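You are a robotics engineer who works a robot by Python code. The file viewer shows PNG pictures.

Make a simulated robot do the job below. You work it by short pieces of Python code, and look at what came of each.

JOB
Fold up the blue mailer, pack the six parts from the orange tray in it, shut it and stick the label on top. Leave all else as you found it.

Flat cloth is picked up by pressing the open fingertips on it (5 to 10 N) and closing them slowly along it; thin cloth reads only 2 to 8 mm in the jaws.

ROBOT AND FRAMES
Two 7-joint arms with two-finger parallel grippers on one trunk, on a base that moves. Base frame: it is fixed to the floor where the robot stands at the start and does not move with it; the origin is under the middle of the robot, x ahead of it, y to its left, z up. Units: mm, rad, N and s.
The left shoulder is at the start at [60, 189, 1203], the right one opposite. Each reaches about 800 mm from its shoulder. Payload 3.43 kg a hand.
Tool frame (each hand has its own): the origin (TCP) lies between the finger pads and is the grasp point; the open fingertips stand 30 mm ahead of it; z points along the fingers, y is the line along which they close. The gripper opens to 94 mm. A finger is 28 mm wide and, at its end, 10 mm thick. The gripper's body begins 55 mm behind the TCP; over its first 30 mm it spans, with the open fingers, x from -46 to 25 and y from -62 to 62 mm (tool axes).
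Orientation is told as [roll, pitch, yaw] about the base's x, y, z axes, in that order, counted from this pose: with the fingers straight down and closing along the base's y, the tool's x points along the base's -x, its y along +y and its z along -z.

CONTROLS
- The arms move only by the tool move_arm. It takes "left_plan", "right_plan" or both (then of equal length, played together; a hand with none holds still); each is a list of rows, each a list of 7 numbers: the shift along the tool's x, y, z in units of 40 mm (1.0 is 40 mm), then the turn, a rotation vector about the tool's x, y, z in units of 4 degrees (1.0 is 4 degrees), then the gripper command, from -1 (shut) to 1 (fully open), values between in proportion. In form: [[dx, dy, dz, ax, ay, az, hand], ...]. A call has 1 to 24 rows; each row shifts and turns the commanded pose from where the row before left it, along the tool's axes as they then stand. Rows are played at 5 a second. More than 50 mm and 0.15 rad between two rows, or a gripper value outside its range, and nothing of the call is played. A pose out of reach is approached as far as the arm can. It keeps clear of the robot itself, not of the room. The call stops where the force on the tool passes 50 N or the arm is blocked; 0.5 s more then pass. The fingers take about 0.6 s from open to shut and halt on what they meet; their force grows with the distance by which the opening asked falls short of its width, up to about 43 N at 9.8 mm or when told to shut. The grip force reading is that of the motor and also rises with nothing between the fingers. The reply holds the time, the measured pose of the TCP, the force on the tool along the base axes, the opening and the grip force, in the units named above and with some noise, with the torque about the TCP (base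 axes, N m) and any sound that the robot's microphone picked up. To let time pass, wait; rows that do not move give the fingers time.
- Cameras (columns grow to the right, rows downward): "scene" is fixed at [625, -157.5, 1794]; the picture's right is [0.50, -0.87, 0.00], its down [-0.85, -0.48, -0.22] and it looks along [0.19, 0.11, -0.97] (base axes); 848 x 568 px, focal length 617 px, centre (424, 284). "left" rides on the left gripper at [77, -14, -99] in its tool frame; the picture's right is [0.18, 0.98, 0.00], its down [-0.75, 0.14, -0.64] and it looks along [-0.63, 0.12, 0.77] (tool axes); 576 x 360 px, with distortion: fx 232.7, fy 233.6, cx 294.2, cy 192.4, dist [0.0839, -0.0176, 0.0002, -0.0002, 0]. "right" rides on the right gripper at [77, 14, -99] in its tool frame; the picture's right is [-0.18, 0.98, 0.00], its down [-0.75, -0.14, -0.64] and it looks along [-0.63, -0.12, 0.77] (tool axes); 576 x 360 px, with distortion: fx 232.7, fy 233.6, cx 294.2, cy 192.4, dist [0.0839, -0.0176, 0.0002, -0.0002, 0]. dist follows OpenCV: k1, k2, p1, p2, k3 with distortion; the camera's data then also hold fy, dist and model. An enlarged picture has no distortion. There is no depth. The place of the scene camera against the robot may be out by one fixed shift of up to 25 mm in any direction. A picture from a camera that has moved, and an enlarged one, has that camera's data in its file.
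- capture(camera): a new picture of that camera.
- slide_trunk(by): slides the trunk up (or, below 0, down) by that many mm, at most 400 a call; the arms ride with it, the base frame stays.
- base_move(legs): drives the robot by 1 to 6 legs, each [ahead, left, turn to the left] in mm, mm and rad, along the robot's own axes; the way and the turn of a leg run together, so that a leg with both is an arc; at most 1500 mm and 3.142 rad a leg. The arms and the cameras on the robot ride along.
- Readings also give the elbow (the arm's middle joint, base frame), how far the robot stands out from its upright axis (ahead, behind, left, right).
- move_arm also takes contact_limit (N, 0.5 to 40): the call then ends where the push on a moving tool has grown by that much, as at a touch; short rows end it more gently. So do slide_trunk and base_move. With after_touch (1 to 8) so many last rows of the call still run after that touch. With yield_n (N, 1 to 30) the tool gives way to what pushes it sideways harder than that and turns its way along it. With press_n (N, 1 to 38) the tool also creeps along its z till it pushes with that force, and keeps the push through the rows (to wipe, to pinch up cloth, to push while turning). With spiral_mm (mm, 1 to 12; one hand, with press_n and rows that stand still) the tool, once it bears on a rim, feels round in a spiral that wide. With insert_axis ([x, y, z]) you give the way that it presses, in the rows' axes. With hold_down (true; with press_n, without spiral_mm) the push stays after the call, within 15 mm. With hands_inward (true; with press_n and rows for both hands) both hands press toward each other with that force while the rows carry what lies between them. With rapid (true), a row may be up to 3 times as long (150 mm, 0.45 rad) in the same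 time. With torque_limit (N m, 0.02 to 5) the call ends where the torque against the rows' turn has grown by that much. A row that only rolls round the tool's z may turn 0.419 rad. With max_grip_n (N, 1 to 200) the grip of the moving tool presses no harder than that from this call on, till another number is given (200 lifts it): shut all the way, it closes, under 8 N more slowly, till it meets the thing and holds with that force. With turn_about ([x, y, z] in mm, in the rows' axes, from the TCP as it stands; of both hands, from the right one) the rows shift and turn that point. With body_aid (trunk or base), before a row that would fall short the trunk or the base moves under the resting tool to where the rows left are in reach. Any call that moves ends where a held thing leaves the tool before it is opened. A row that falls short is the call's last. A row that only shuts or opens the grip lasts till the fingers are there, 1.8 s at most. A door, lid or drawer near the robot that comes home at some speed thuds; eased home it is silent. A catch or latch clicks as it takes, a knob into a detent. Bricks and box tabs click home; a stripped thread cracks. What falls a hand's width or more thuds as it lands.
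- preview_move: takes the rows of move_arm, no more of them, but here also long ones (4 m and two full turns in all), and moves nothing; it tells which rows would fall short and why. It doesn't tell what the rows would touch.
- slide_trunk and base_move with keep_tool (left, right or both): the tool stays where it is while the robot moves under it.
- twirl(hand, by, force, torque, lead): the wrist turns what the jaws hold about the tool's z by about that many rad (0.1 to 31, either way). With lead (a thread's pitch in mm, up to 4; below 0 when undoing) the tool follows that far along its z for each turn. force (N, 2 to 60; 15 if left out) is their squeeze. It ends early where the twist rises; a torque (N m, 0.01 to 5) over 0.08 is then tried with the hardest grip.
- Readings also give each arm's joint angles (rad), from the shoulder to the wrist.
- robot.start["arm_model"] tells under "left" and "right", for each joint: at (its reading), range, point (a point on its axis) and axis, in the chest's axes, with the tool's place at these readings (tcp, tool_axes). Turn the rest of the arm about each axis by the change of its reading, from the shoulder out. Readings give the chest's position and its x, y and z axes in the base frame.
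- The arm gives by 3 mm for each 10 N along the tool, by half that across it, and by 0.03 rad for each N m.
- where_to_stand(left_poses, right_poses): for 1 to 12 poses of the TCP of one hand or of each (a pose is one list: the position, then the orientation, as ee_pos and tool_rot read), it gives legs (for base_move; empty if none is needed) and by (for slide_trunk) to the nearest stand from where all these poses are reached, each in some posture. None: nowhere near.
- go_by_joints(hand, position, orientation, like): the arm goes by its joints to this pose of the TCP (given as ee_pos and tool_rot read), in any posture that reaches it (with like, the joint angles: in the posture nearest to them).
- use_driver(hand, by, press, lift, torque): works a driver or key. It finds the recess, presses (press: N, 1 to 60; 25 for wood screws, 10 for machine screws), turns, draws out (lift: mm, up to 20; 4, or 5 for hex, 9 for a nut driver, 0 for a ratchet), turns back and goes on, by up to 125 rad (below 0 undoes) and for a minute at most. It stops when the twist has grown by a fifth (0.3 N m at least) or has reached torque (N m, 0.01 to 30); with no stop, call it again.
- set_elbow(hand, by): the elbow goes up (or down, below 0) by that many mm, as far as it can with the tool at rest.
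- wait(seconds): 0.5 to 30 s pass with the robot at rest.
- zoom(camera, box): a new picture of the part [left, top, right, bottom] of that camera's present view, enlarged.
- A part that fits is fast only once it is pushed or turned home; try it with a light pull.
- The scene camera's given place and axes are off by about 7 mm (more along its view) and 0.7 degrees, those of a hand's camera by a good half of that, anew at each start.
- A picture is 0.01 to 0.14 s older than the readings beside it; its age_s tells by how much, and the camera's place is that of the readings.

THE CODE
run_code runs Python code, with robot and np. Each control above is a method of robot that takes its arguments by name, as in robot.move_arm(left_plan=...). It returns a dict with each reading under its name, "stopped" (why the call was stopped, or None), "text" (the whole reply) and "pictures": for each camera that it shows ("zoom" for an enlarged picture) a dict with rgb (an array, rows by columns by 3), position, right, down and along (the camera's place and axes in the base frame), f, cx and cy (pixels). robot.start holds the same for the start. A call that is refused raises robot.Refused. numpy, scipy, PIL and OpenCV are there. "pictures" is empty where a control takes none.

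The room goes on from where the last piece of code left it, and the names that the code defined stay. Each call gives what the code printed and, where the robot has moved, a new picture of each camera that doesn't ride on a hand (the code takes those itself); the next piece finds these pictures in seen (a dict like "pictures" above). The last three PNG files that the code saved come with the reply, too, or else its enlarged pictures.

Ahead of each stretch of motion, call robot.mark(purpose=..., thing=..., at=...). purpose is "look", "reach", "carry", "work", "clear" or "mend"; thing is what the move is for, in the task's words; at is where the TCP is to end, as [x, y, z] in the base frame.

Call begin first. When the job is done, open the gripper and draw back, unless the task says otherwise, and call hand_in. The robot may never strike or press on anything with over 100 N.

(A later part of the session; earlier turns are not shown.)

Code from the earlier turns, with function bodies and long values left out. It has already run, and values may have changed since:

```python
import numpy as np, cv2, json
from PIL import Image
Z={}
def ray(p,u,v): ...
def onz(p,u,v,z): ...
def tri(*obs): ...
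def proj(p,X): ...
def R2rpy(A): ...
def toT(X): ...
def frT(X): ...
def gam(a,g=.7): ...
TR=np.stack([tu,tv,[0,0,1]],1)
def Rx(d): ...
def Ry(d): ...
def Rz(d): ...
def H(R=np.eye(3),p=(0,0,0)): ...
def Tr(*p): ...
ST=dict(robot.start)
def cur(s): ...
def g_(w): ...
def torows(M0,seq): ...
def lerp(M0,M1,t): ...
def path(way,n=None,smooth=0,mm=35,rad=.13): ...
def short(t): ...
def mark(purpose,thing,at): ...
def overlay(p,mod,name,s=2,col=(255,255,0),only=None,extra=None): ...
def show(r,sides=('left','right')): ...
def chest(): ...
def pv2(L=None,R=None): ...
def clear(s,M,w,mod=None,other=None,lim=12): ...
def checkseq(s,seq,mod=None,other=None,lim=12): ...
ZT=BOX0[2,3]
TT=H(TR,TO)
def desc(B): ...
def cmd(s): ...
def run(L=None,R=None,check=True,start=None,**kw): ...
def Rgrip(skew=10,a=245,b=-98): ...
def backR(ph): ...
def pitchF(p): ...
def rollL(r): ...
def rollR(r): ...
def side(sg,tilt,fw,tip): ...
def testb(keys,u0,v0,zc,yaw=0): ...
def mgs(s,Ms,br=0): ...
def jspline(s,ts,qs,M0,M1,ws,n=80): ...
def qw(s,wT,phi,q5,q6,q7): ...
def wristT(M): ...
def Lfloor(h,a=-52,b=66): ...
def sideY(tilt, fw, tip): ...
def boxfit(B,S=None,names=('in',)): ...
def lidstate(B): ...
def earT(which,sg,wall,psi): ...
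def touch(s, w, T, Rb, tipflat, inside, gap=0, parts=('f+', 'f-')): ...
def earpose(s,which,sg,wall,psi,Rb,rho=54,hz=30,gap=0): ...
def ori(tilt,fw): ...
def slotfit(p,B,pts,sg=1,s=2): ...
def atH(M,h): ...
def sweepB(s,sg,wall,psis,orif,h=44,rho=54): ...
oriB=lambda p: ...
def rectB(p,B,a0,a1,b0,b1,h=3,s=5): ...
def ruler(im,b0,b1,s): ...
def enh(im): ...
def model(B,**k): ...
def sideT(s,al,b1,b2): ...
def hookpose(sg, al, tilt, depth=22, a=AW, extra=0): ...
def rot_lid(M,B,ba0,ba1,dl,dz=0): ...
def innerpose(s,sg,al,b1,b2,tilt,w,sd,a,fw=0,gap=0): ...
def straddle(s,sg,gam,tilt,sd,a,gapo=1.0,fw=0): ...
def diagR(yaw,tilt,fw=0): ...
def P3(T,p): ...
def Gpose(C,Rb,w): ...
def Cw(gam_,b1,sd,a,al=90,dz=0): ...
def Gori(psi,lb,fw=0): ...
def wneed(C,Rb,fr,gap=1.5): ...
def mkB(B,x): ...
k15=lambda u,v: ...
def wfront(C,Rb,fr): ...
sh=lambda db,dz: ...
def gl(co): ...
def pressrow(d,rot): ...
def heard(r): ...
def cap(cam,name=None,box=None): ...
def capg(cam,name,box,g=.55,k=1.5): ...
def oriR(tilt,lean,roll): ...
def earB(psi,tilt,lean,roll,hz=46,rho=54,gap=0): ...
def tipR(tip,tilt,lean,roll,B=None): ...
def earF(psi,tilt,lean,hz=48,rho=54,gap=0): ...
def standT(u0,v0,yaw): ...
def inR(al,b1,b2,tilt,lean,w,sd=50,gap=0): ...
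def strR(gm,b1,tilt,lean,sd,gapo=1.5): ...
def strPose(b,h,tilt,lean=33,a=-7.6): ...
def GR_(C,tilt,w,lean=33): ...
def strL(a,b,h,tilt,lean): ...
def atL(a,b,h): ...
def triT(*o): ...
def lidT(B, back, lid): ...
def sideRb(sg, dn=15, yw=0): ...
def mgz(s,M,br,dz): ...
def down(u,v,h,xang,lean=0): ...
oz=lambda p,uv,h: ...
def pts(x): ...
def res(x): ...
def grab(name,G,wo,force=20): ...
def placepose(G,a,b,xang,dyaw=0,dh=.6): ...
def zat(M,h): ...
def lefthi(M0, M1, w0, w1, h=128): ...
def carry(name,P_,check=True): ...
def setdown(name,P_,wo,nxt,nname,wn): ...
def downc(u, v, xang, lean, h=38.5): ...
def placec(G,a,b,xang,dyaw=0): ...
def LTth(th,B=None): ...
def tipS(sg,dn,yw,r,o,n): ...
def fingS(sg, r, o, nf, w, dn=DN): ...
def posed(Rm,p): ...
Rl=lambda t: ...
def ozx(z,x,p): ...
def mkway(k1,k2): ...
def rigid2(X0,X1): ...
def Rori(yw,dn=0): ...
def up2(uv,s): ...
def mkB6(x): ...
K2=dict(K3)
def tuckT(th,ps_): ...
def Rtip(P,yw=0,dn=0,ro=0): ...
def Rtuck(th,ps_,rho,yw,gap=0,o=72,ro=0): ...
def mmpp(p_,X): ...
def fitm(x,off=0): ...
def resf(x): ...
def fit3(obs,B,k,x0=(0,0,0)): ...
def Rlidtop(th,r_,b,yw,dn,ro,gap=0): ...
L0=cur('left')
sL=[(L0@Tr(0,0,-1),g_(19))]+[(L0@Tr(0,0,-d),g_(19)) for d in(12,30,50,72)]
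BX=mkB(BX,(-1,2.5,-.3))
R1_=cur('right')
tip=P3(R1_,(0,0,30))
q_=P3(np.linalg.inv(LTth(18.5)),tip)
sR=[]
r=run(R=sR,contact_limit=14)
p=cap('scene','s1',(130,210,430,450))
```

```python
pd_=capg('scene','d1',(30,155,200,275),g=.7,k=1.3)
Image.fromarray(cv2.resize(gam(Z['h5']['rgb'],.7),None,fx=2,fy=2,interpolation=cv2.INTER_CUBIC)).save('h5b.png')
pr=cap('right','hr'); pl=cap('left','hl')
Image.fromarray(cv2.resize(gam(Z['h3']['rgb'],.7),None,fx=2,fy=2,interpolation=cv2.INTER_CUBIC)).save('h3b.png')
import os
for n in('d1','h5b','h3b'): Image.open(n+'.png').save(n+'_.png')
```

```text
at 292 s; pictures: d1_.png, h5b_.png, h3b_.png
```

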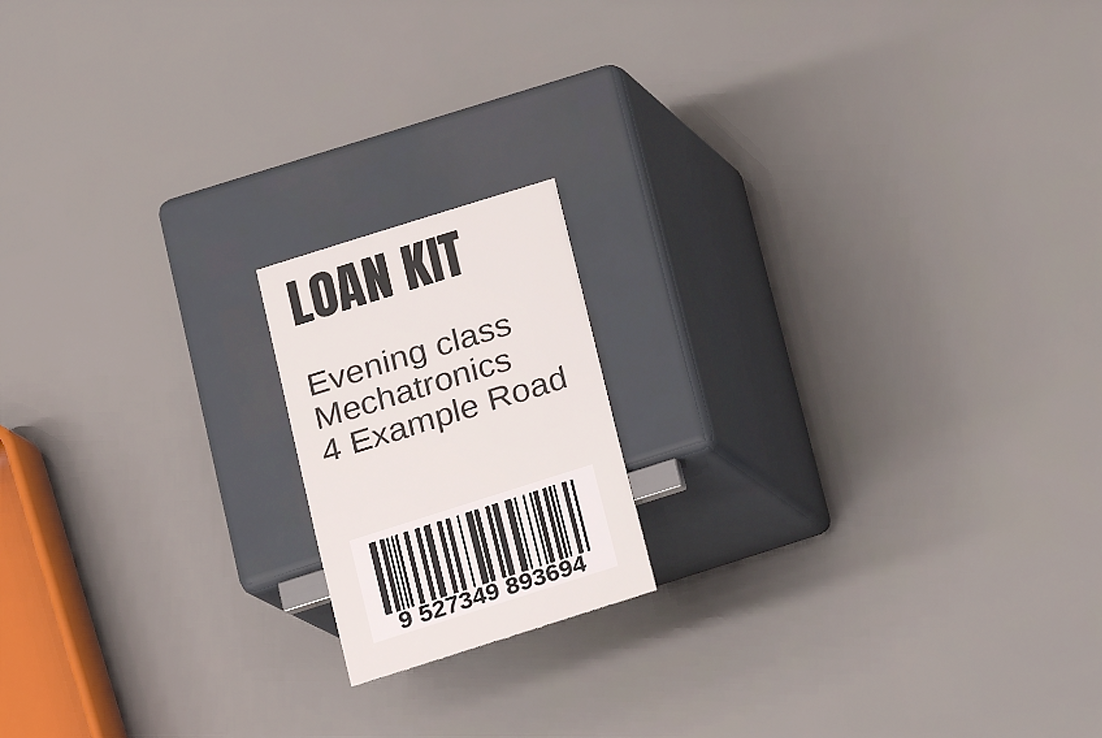

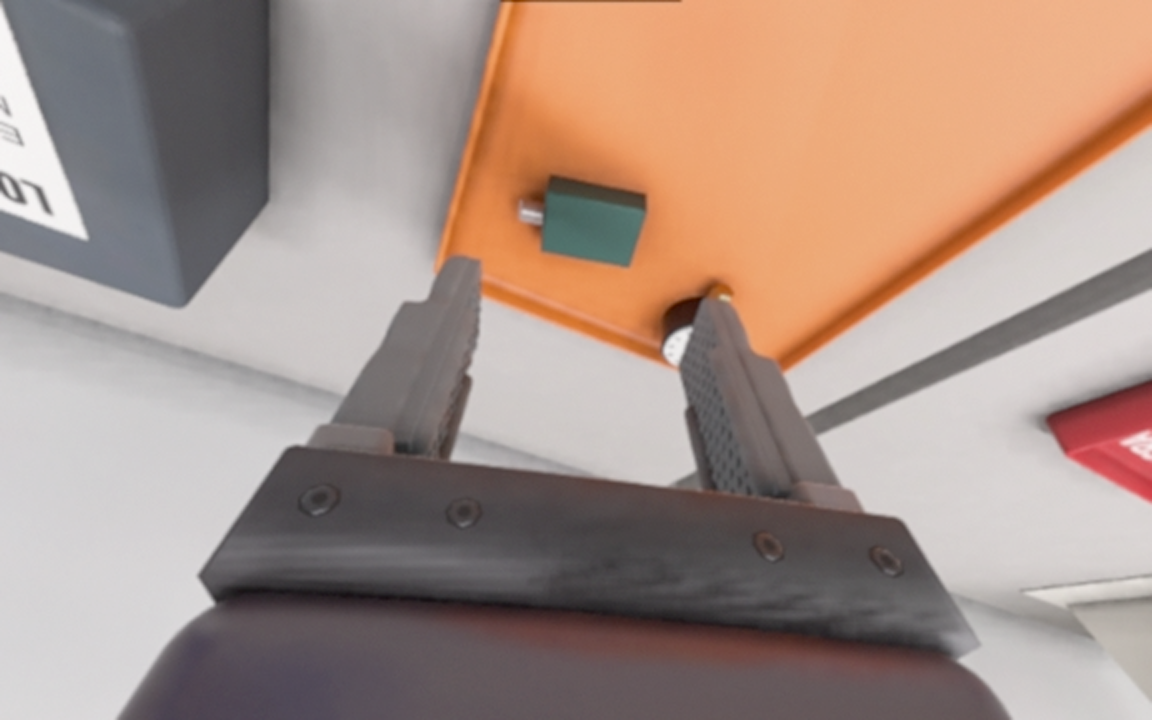

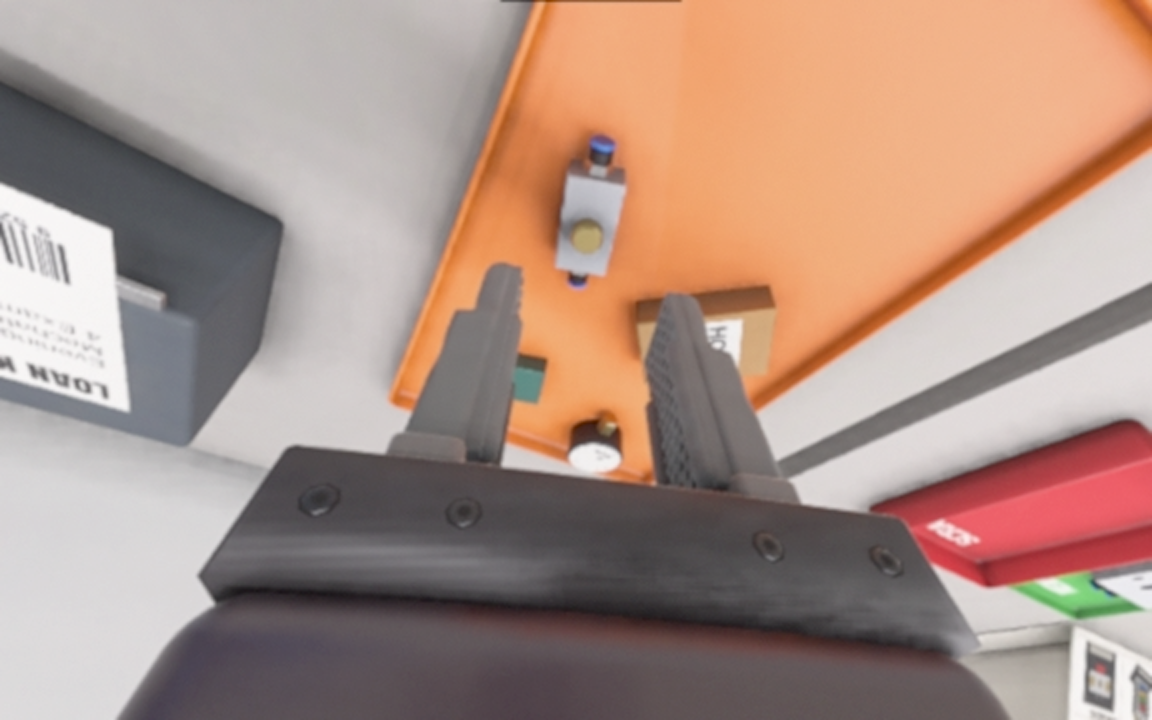

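```python
h3=Z['h3']; h5=Z['h5']
print('nearleft',triT((pd_,*up2((351,686),1.3)),(h3,*up2((112,230),2))))
print('farleft',triT((pd_,*up2((256,269),1.3)),(h3,*up2((130,411),2)),(h5,*up2((88,240),2))))
print('bar left top front',triT((pd_,*up2((283,603),1.3)),(h3,*up2((164,295),2))))
for n,uv in(('nl',(351,686)),('nr',(657,590)),('fr',(554,178)),('fl',(256,269))): print(n,toT(onz(pd_,*up2(uv,1.3),ZT+70.8)).round(1))
for n,uv in(('barR',(683,480)),('barL',(283,602)),('barRb',(678,460))): print(n,[toT(onz(pd_,*up2(uv,1.3),ZT+h)).round(1) for h in(62,66)])
for n,uv in(('dispFR bottom',(830,528)),): print(n,toT(onz(pd_,*up2(uv,1.3),ZT+2)).round(1))
print(desc(BX), ST['robot x, y, heading'], toT([*ST['robot x, y, heading'][:2],ZT]))
for s in('left','right'): print(s,(np.linalg.inv(TT)@cur(s)).round(2))
```

```text
nearleft (array([373.4, 345.3,  71.8]), [0.1, 0.1])
farleft (array([488.2, 345.5,  72.9]), [1.4, 0.2, 1.5])
bar left top front (array([399.8, 356.9,  69.6]), [0.9, 0.9])
nl [373.8 345.7  70.8]
nr [373.5 269.5  70.8]
fr [487.8 269.4  70.8]
fl [488.  345.4  70.8]
barR [array([403.1, 260. ,  62. ]), array([401.3, 258.6,  66. ])]
barL [array([404.2, 361.1,  62. ]), array([402.4, 359.2,  66. ])]
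barRb [array([408.7, 260. ,  62. ]), array([406.8, 258.6,  66. ])]
dispFR bottom [404.6 247.2   2. ]
(array([174.1,  81.5,  -0. ]), array([-0. ,  0. , -7.2])) [308.6, -178.9, 0.644] [-238.053  177.046    0.   ]
left [[  0.89   0.34   0.3  140.63]
 [  0.35  -0.09  -0.93 250.36]
 [ -0.29   0.94  -0.2  131.47]
 [  0.     0.     0.     1.  ]]
right [[ -0.38  -0.88   0.29 120.11]
 [ -0.7    0.48   0.53  42.59]
 [ -0.6   -0.    -0.8  102.87]
 [  0.     0.     0.     1.  ]]
at 292 s; pictures: none, as the robot has not moved
```

```python
pc=cap('scene','cz',(530,40,660,127))
im=cv2.resize(pc['rgb'],None,fx=1.4,fy=1.4,interpolation=cv2.INTER_CUBIC); Image.fromarray(im).save('cz.png')
p=cap('scene','sc')
for uv in((30,226),(85,412)): print(toT(onz(p,*uv,ZT+20)).round(0))
```

```text
[489. 434.  20.]
[171. 413.  20.]
at 292 s; pictures: cz.png, sc.png
```

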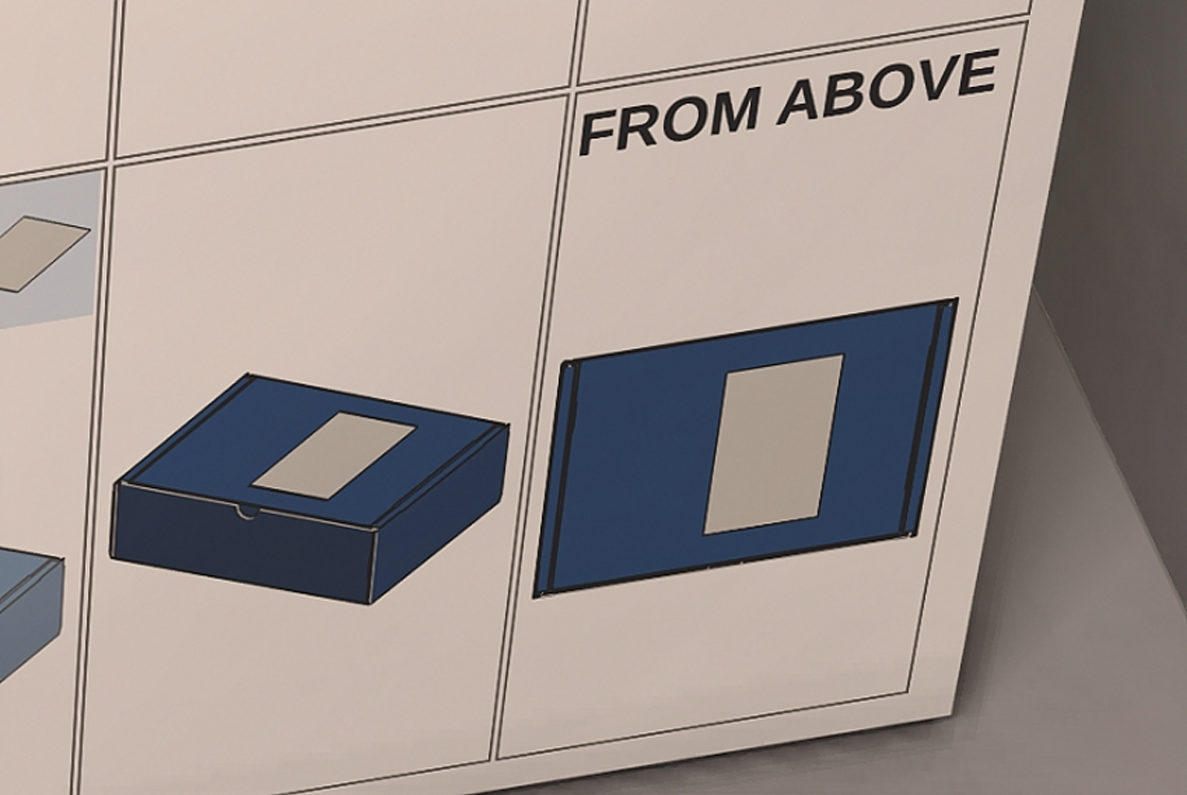

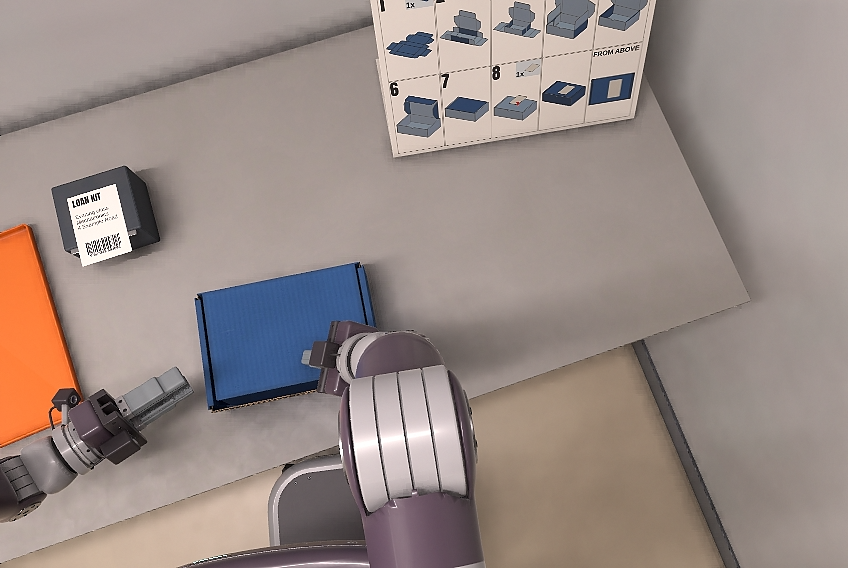

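```python
def flat(B,tip,pitch=0,yaw=0):  # tool pointing along +x of frame B, closing vertically, camera to the left
    Rm=Rz(yaw)@Ry(pitch)@np.array([[0,0,1.],[1,0,0],[0,1,0]]); return B@H(Rm,np.array(tip,float)-30*Rm[:,2])
Lpick=flat(TT,(393,307.5,71.5)); Lpre=flat(TT,(340,307.5,73))
print((np.linalg.inv(TT)@flat(TT,(0,0,0),7)).round(2))
HL=73.5
Lplace=flat(BX,(-33.5,-19,HL+12.5),7.5); Lwd=Lplace@Tr(0,0,-35)
Rr_=cur('right')[:3,:3]
def Rat(a,b,h,Rm=None): Rm=Rr_ if Rm is None else Rm; return H(Rm,P3(BX,(a,b,h))-30*Rm[:,2])
Rfar=Rat(50,-19,82); Rnear=Rat(-45,-19,82)
print('here',mgs('left',[Lpre,Lpick],-1))
def pose6(M): return [*map(float,M[:3,3]),*map(float,R2rpy(M[:3,:3]))]
try: print(robot.where_to_stand(left_poses=[pose6(Lplace),pose6(Lwd)],right_poses=[pose6(Rfar),pose6(Rnear)])['text'])
except Exception as e: print(e)
for u0,v0,yw in((-340,177,-12),(-360,177,-12),(-380,190,-12),(-340,120,-12),(-360,120,-12),(-380,120,-12),(-380,60,-12),(-340,177,-25),(-360,200,-25),(-400,150,-12)):
    S=standT(u0,v0,yw); w=(np.linalg.inv(chest())@S@Lwd@[0,0,-205,1])[:3]
    print((u0,v0,yw),w.round(0),mgs('left',[S@Lplace,S@Lwd],-1),mgs('right',[S@Rfar,S@Rnear],-1))
```

```text
[[ -0.     0.12   0.99 -29.78]
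 [  1.     0.     0.     0.  ]
 [  0.     0.99  -0.12   3.66]
 [  0.     0.     0.     1.  ]]
here [0.35, 0.5]
legs: [[-75.0, 0.0, 0.0]]
by: 0.0
(-340, 177, -12) [ 225.  -35. -226.] [0.58, 0.55] [0.78, 0.93]
(-360, 177, -12) [ 244.  -31. -226.] [0.61, 0.56] [0.73, 0.95]
(-380, 190, -12) [ 267.  -40. -226.] [0.64, 0.61] [0.66, 0.95]
(-340, 120, -12) [ 213.   21. -226.] [0.49, 0.45] [0.83, 0.93]
(-360, 120, -12) [ 233.   25. -226.] [0.51, 0.47] [0.77, 0.94]
(-380, 120, -12) [ 252.   29. -226.] [0.54, 0.49] [0.69, 0.98]
(-380, 60, -12) [ 240.   88. -225.] [0.44, 0.37] [0.68, 1.0]
(-340, 177, -25) [ 226.   16. -226.] [0.51, 0.5] [0.64, 0.97]
(-360, 200, -25) [ 254.    4. -226.] [0.56, 0.54] [0.56, 0.88]
(-400, 150, -12) [ 278.    4. -226.] [0.62, 0.56] [0.61, 0.94]
at 292 s; pictures: scene
```

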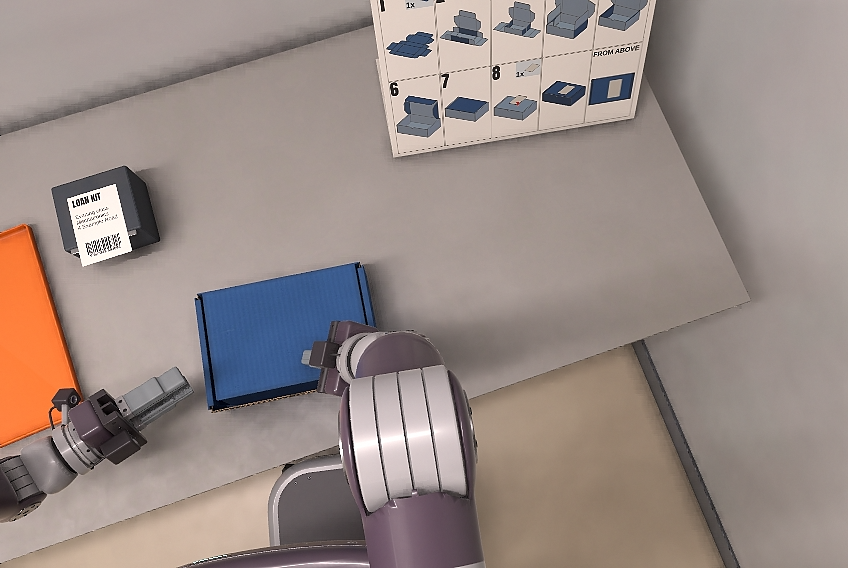

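```python
L0=cur('left')
Lmid=lerp(L0,Lpre,.5); Lmid[:3,3]=frT([215,292,104])
sL=path([(L0,19),(Lmid,22),(Lpre,24)],smooth=25,mm=35,rad=.13)
Rwait=Rat(48,-50,128)
Rc=cmd('right')
sR=path([(Rc,0),(Rat(-38,-30,100),0),(Rat(10,-42,124),0),(Rwait,0)],n=6,smooth=6)
modc=model(BX,**K2)
checkseq('left',sL,modc,other=('right',Rwait,0),lim=20)
t=pv2(L=sL,R=sR+[sR[-1]]*(len(sL)-len(sR))); print(len(sL),t)
if 'every row' in t:
    mark('reach','label',Lpre)
    r=run(L=sL,R=sR,check=False); heard(r)
    p=cap('scene','s1',(130,210,430,450)); overlay(p,model(BX,**K2),'ov',s=1.5,only=['lid','front','back','sp'])
    pl2=capg('left','hlz',(170,0,420,250),g=.8,k=1.6)
    pz=capg('right','hrz',(100,0,576,260),g=.6,k=1.6)
```

```text
10 every row is in reach
t 294.2 stopped None ["left joints allow a turn about the tool's z of: [1.396, -4.538]", "right joints allow a turn about the tool's z of: [2.269, -4.189]", 'stops so far: 2, the hardest at 67 N']
left T [310.1 305.7  71.9] err [ 0.1 -1.8 -1.1] 0.5deg F [-0.5 -0.   0.8] M [-0.02  0.01 -0.02] w 23.8 0.1 q [ 0.03  0.81  1.34  1.04  0.17 -1.62 -1.57]
right T [204.5  12.5 153.3] err [-2.2  2.4  1.3] 0.4deg F [-0.9 -0.2  0.1] M [-0.04 -0.02  0.  ] w 0.0 32.8 q [ 0.    0.43  0.62  1.64 -1.91 -0.65  0.77]
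at 294 s; pictures: scene, ov.png, hlz.png, hrz.png
```

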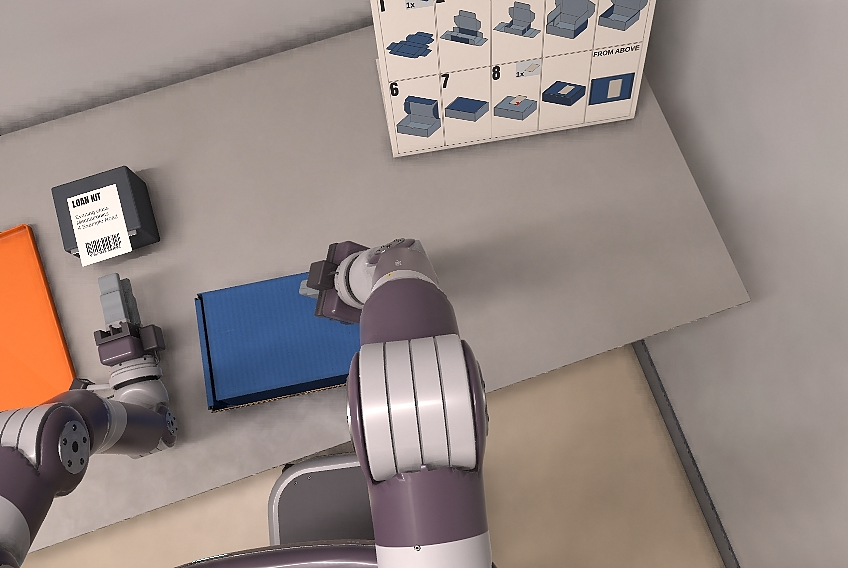

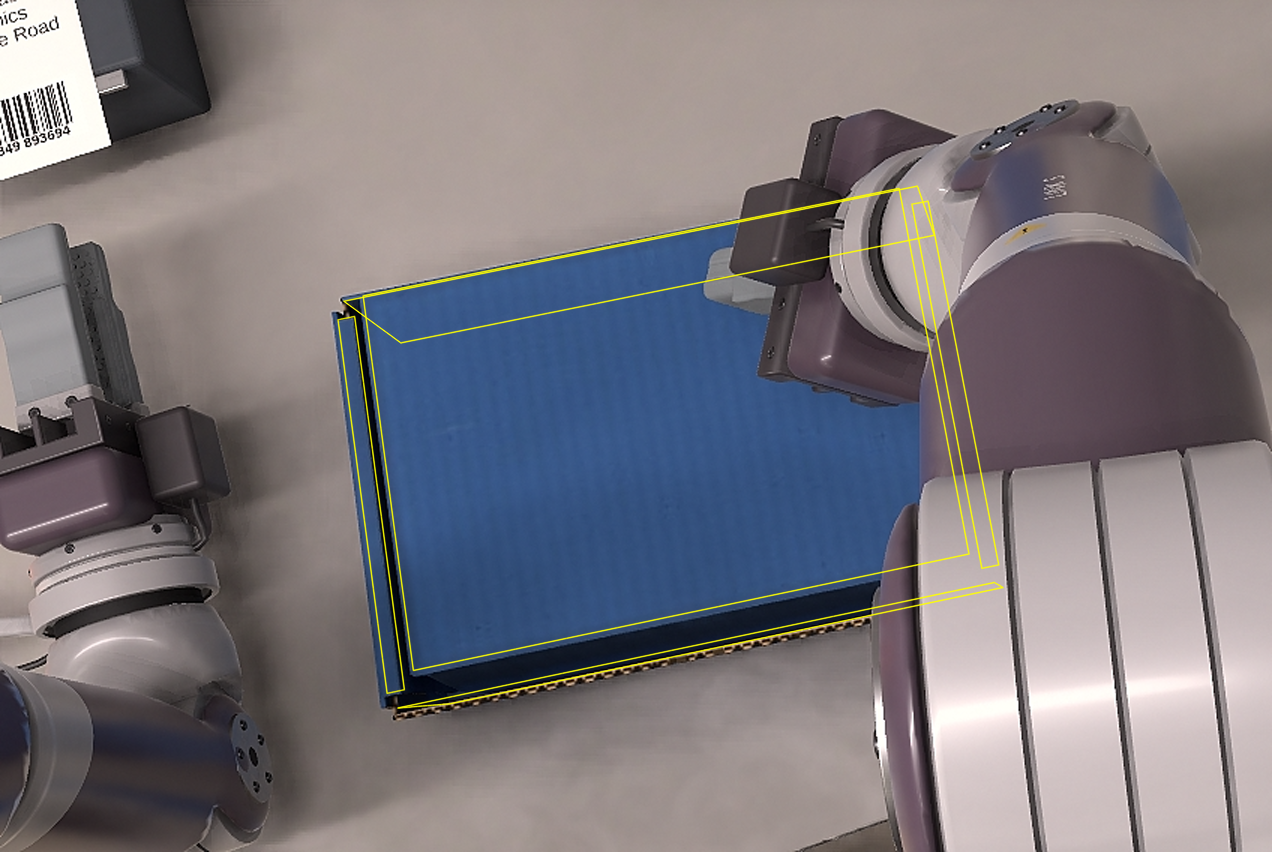

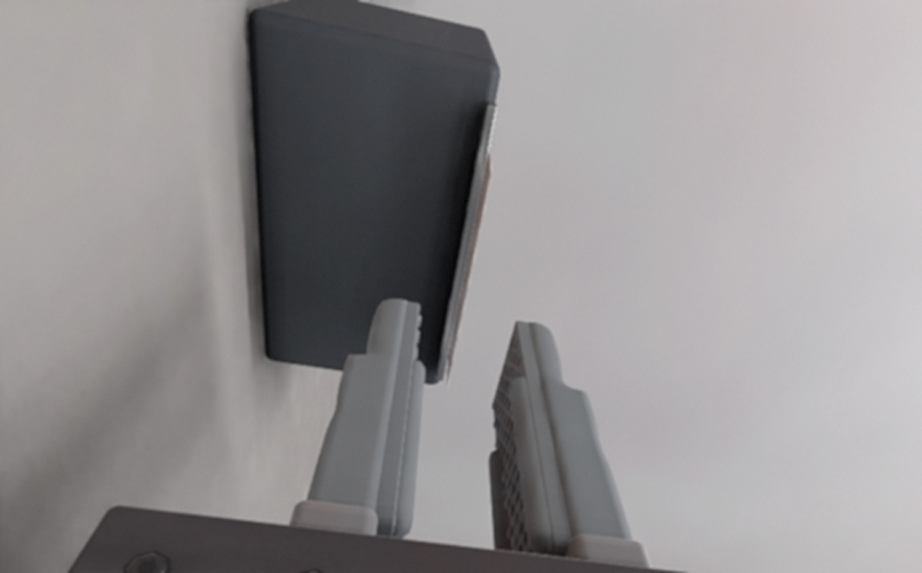

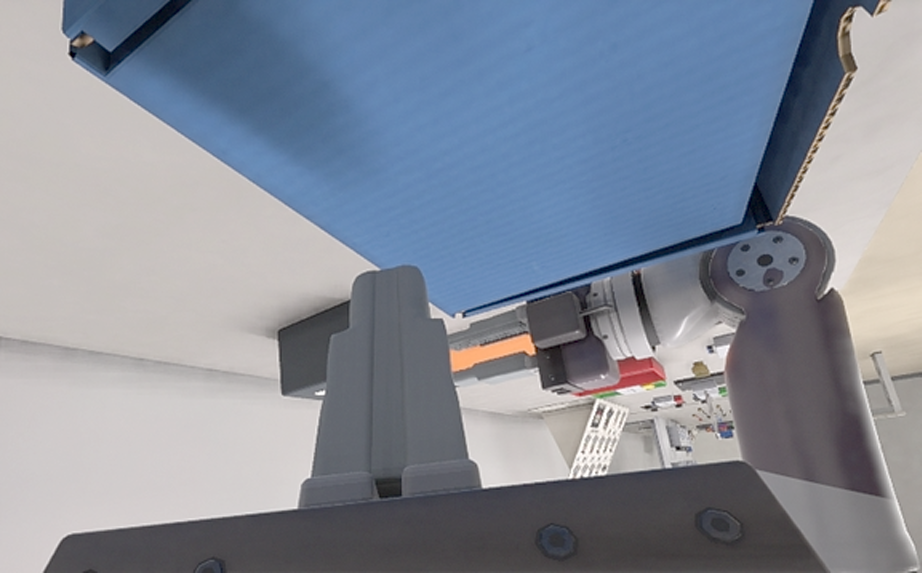

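```python
pl3=cap('left',None,(270,30,350,180))
k=2.2; im=cv2.resize(gam(pl3['rgb'],.8),None,fx=k,fy=k,interpolation=cv2.INTER_CUBIC)
for h,col in((68,(255,0,0)),(72,(0,255,0)),(76,(0,0,255))):
    for v in(345.6,269.5):
        uv=(proj(pl3,frT([373.6,v,h]))[0]+.5)*k-.5; cv2.circle(im,tuple(int(round(t)) for t in uv),2,col,-1); print(h,v,uv.round(0))
Image.fromarray(im).save('lz.png'); print(toT(pl3['position']))
```

```text
68 345.6 [572. 256.]
68 269.5 [480. 763.]
72 345.6 [605. 262.]
72 269.5 [505. 767.]
76 345.6 [638. 268.]
76 269.5 [530. 771.]
[212.015 388.501  57.396]
at 294 s; pictures: lz.png
```

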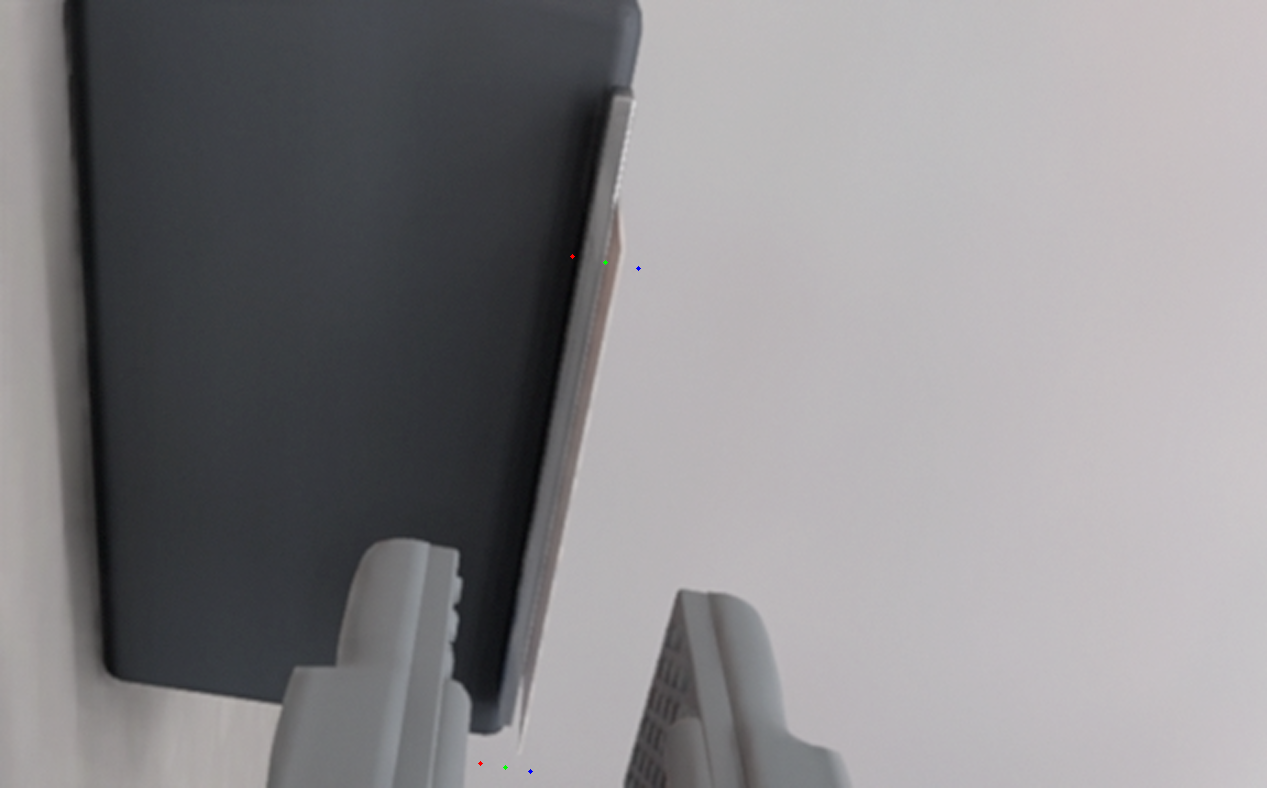

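```python
Lc=cur('left'); w=ST['left_gripper_width']
for y in(-w/2,w/2): print(((proj(pl3,P3(Lc,(14,y,30)))[0]+.5)*k-.5).round(0))
o,d=ray(pl3,*up2((622,252),k)); print(toT(o+d*((373.6-toT(o)[0])/(d@TR)[0])).round(1))
o,d=ray(pl3,*up2((520,752),k)); print(toT(o+d*((373.6-toT(o)[0])/(d@TR)[0])).round(1))
```

```text
[461. 575.]
[669. 609.]
[373.6 347.1  73.7]
[373.6 272.8  73.8]
at 294 s; pictures: none, as the robot has not moved
```

```python
Lpick=flat(TT,(394,308.5,73.6))
sL=[(lerp(cur('left'),Lpick,t),g_(w)) for t,w in((.4,22),(.75,18),(1,14))]+[(Lpick,g_(5)),(Lpick,-1),(Lpick,-1)]
mark('reach','label',Lpick)
r=run(L=sL); heard(r)
pl3=capg('left','hlz',(200,0,400,200),g=.8,k=1.6)
pd2=capg('scene','d2',(30,155,200,275),g=.8,k=1.)
```

```text
t 296.3 stopped None ["left joints allow a turn about the tool's z of: [1.396, -4.538]", 'stops so far: 2, the hardest at 67 N']
left T [365.6 309.5  75.4] err [1.6 1.  1.8] 0.2deg F [-0.   2.   2.1] M [ 0.04 -0.11 -0.2 ] w 0.2 43.0 q [ 0.06  0.89  1.21  0.94  0.15 -1.48 -1.58]
at 296 s; pictures: scene, hlz.png, d2.png
```

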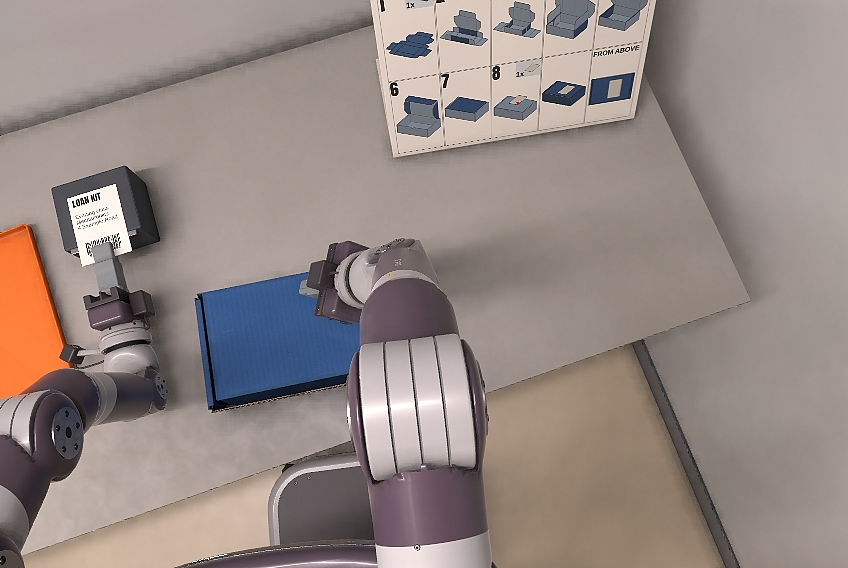

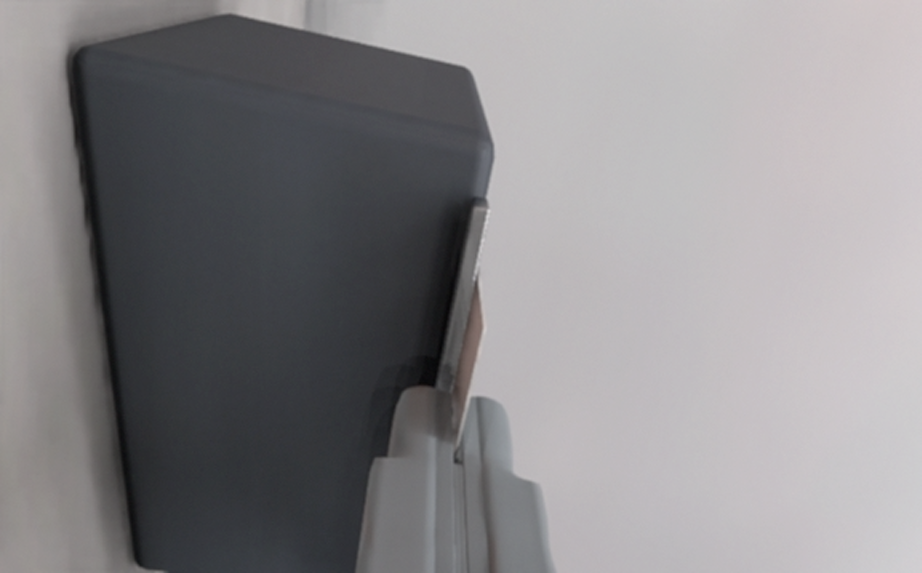

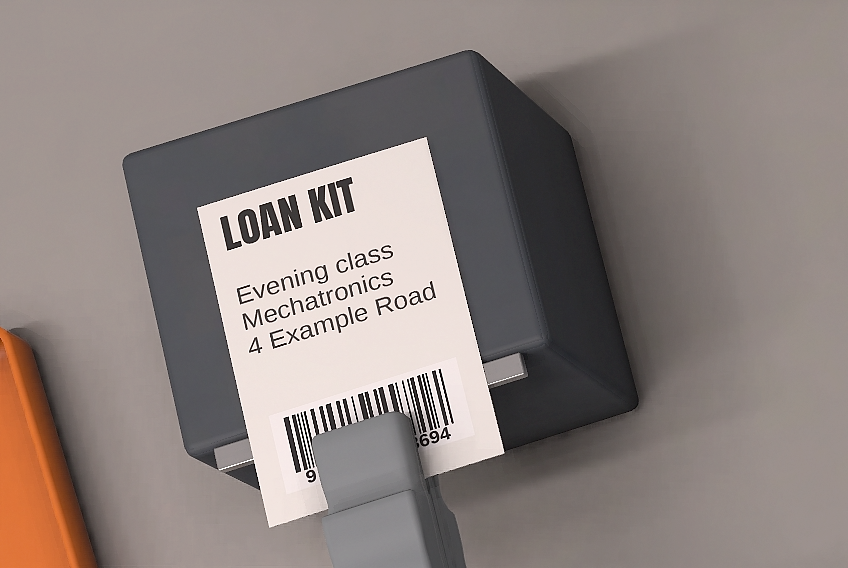

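```python
Lc=cur('left'); Lgrip=Lc.copy()
def shT(M,d): return Tr(*(TR@np.array(d,float)))@M
sL=[(shT(Lc,d),-1) for d in((-3,0,3),(-7,0,8),(-12,0,15),(-17,0,24))]
mark('carry','label',sL[-1][0])
r=run(L=sL,contact_limit=15); heard(r)
pl3=capg('left','hlz',(150,0,450,200),g=.8,k=1.6)
pd2=capg('scene','d2',(30,155,200,275),g=.8,k=1.)
```

```text
t 298.1 stopped None ["left joints allow a turn about the tool's z of: [1.396, -4.538]", 'stops so far: 2, the hardest at 67 N']
left T [348.1 308.2  98.5] err [-0.5 -1.2 -0.9] 0.2deg F [0.9 0.4 0.3] M [-0.01 -0.02 -0.02] w 0.2 42.8 q [ 0.05  0.75  1.28  1.06  0.16 -1.51 -1.58]
at 298 s; pictures: scene, hlz.png, d2.png
```

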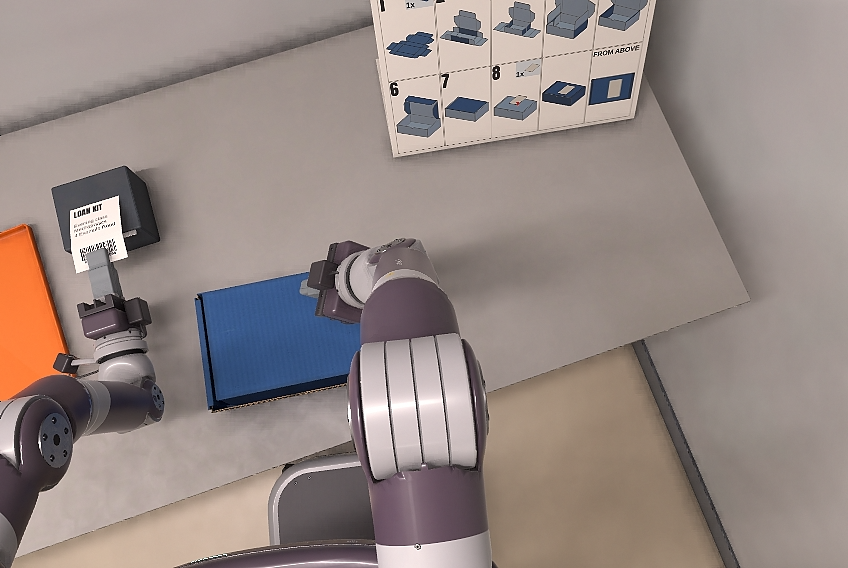

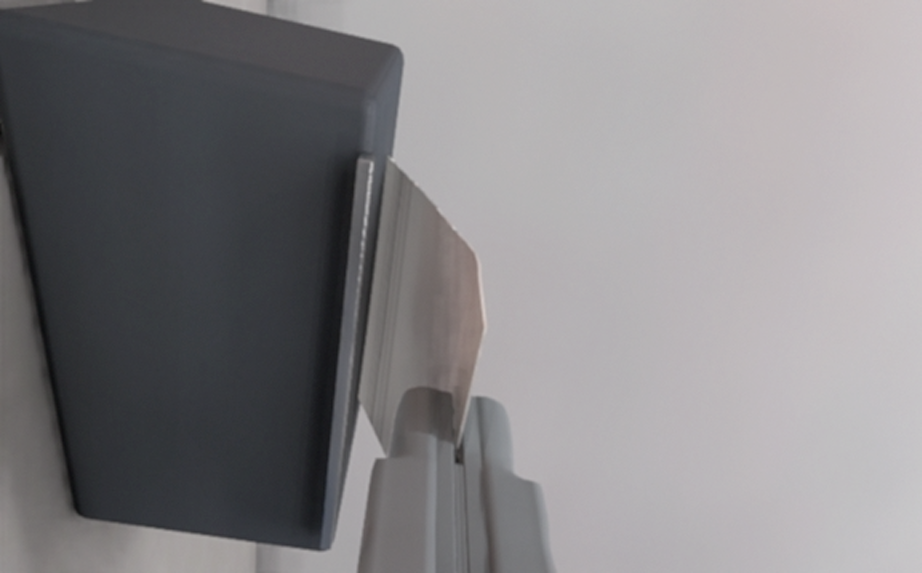

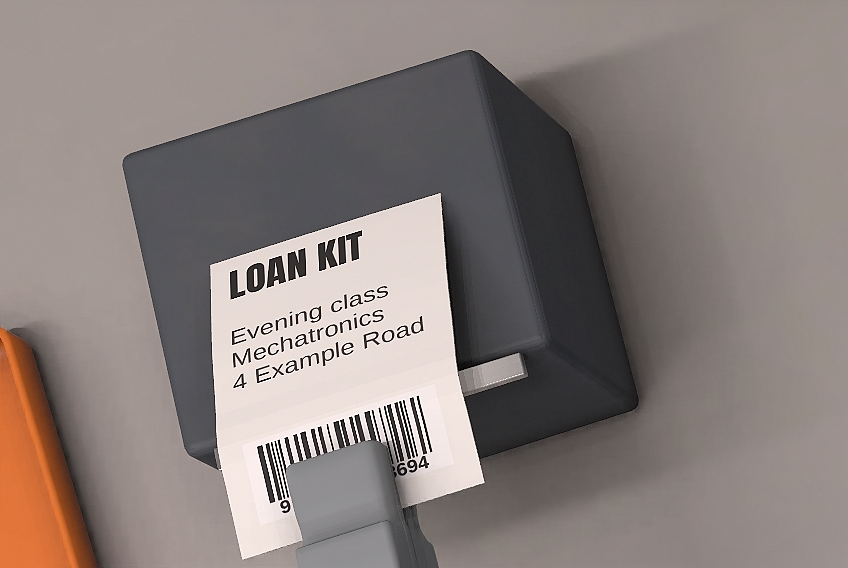

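```python
Lc=cur('left')
Lup=flat(TT,(345,268,160),0,-3)
sL=path([(Lc,0),(shT(Lc,(-12,-6,36)),0),(Lup,0)],n=4,smooth=6)
mark('carry','label',Lup)
r=run(L=sL); heard(r)
pl3=capg('left','hlz',(100,0,450,220),g=.8,k=1.6)
pz=capg('right','hrz',(200,80,500,260),g=.8,k=1.6)
pd2=capg('scene','d2',(30,155,230,295),g=.8,k=1.)
```

```text
t 299.5 stopped None ["left joints allow a turn about the tool's z of: [1.396, -4.538]", 'stops so far: 2, the hardest at 67 N']
left T [315.3 271.2 158.5] err [ 0.2  1.6 -1.5] 0.3deg F [-0.1 -0.3  0.2] M [0.   0.01 0.04] w 0.2 43.4 q [-0.08  0.43  1.35  1.32  0.23 -1.53 -1.58]
at 300 s; pictures: scene, hlz.png, hrz.png, d2.png
```

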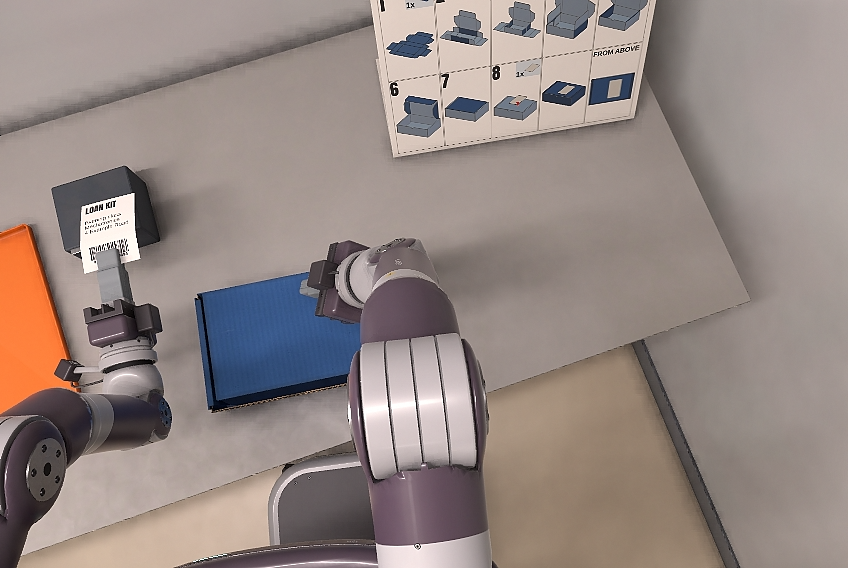

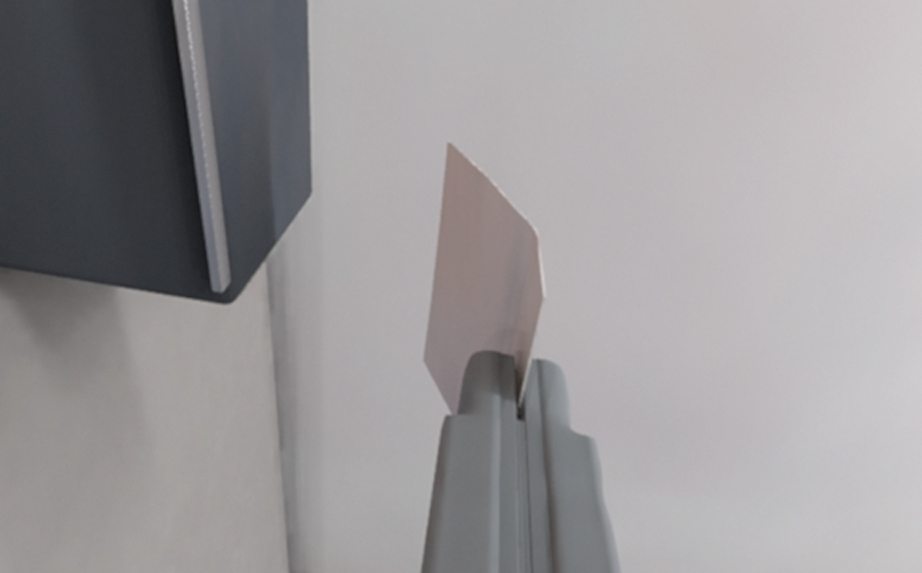

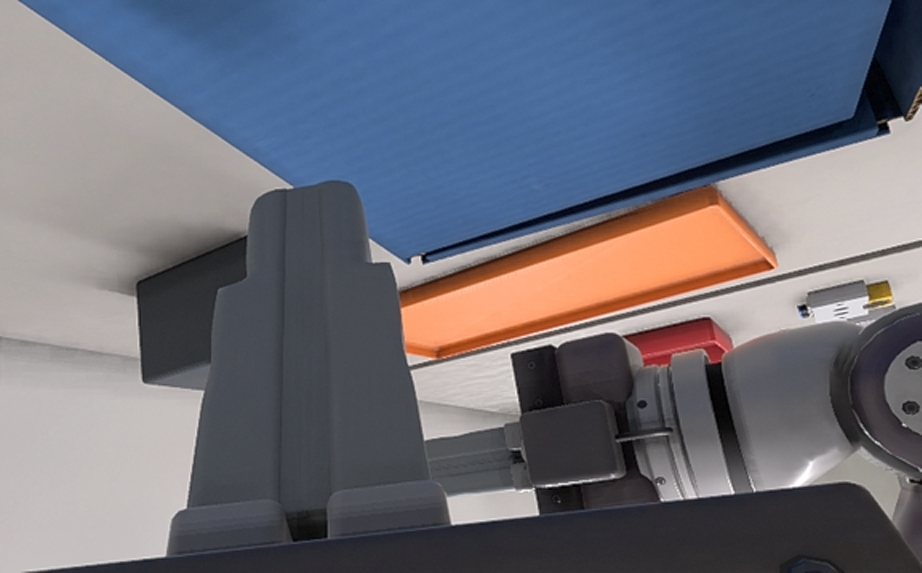

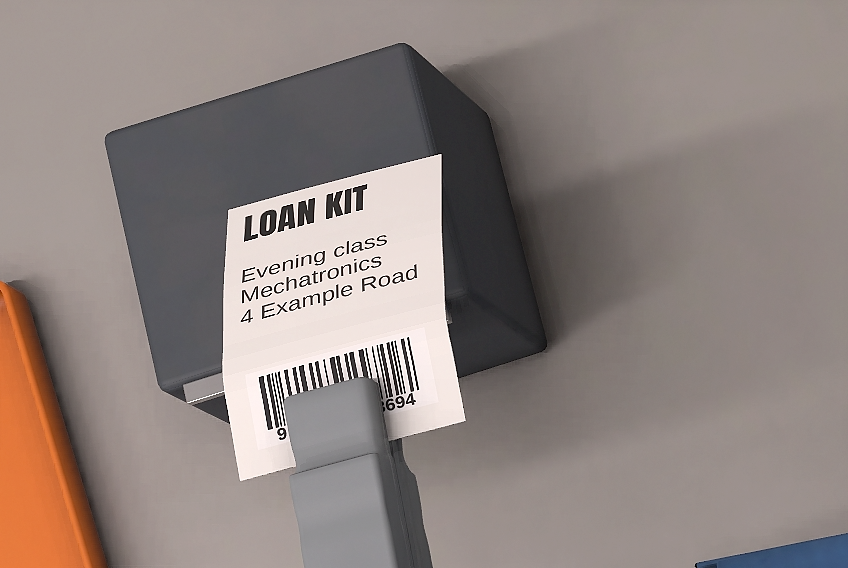

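```python
iL=np.linalg.inv(cur('left'))
for n,a_,b_ in(('nl',(545,297),(240,481)),('hl',(538,235),(222,365)),('fl',(449,143),(229,209)),('fr',(424,360),(441,153))):
    X,e=tri((pl3,*up2(a_,1.6)),(pd2,*b_)); print(n,P3(iL,X).round(1),e)
pz=cap('left',None,(240,40,330,160)); Image.fromarray(cv2.resize(gam(pz['rgb'],1.2),None,fx=2,fy=2,interpolation=cv2.INTER_CUBIC)).save('lz.png')
for leg in([-130,0,0],[-130,-40,0],[-150,-40,0]):
    x_,y_,h_=ST['robot x, y, heading']; now=H(Rz(np.degrees(h_)),(x_,y_,0)); S=now@np.linalg.inv(now@Tr(leg[0],leg[1],0))
    Lp=S@Lplace; Lw=S@Lplace@Tr(0,0,-40)
    sq=path([(cur('left'),0),(shT(Lp,(0,0,60)),0),(Lp,0),(Lw,0)],mm=45)
    print(leg,(np.linalg.inv(chest())@Lw@[0,0,-205,1])[:3].round(0),mgs('left',[Lp,Lw],-1),mgs('right',[S@Rfar,S@Rwait],-1),len(sq))
    t=robot.preview_move(left_plan=torows(cur('left'),sq),right_plan=torows(cur('right'),path([(cur('right'),0),(S@Rwait,0)],n=3)+[(S@Rwait,-1)]*(len(sq)-3)))['text']; print(short(t))
```

```text
nl [37.1 -0.9 10. ] [1.6, 1.6]
hl [35.3  0.2 51.1] [1.2, 1.2]
fl [ 36.1 -25.7 119.2] [1.7, 1.7]
fr [-39.5 -26.1 120. ] [1.9, 1.9]
[-130, 0, 0] [ 249.  -55. -230.] [0.64, 0.6] [0.69, 0.63] 8
every row is in reach
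[-130, -40, 0] [ 249.  -15. -230.] [0.59, 0.54] [0.69, 0.64] 7
every row is in reach
[-150, -40, 0] [ 269.  -16. -230.] [0.63, 0.58] [0.63, 0.58] 7
every row is in reach
at 300 s; pictures: scene, lz.png
```

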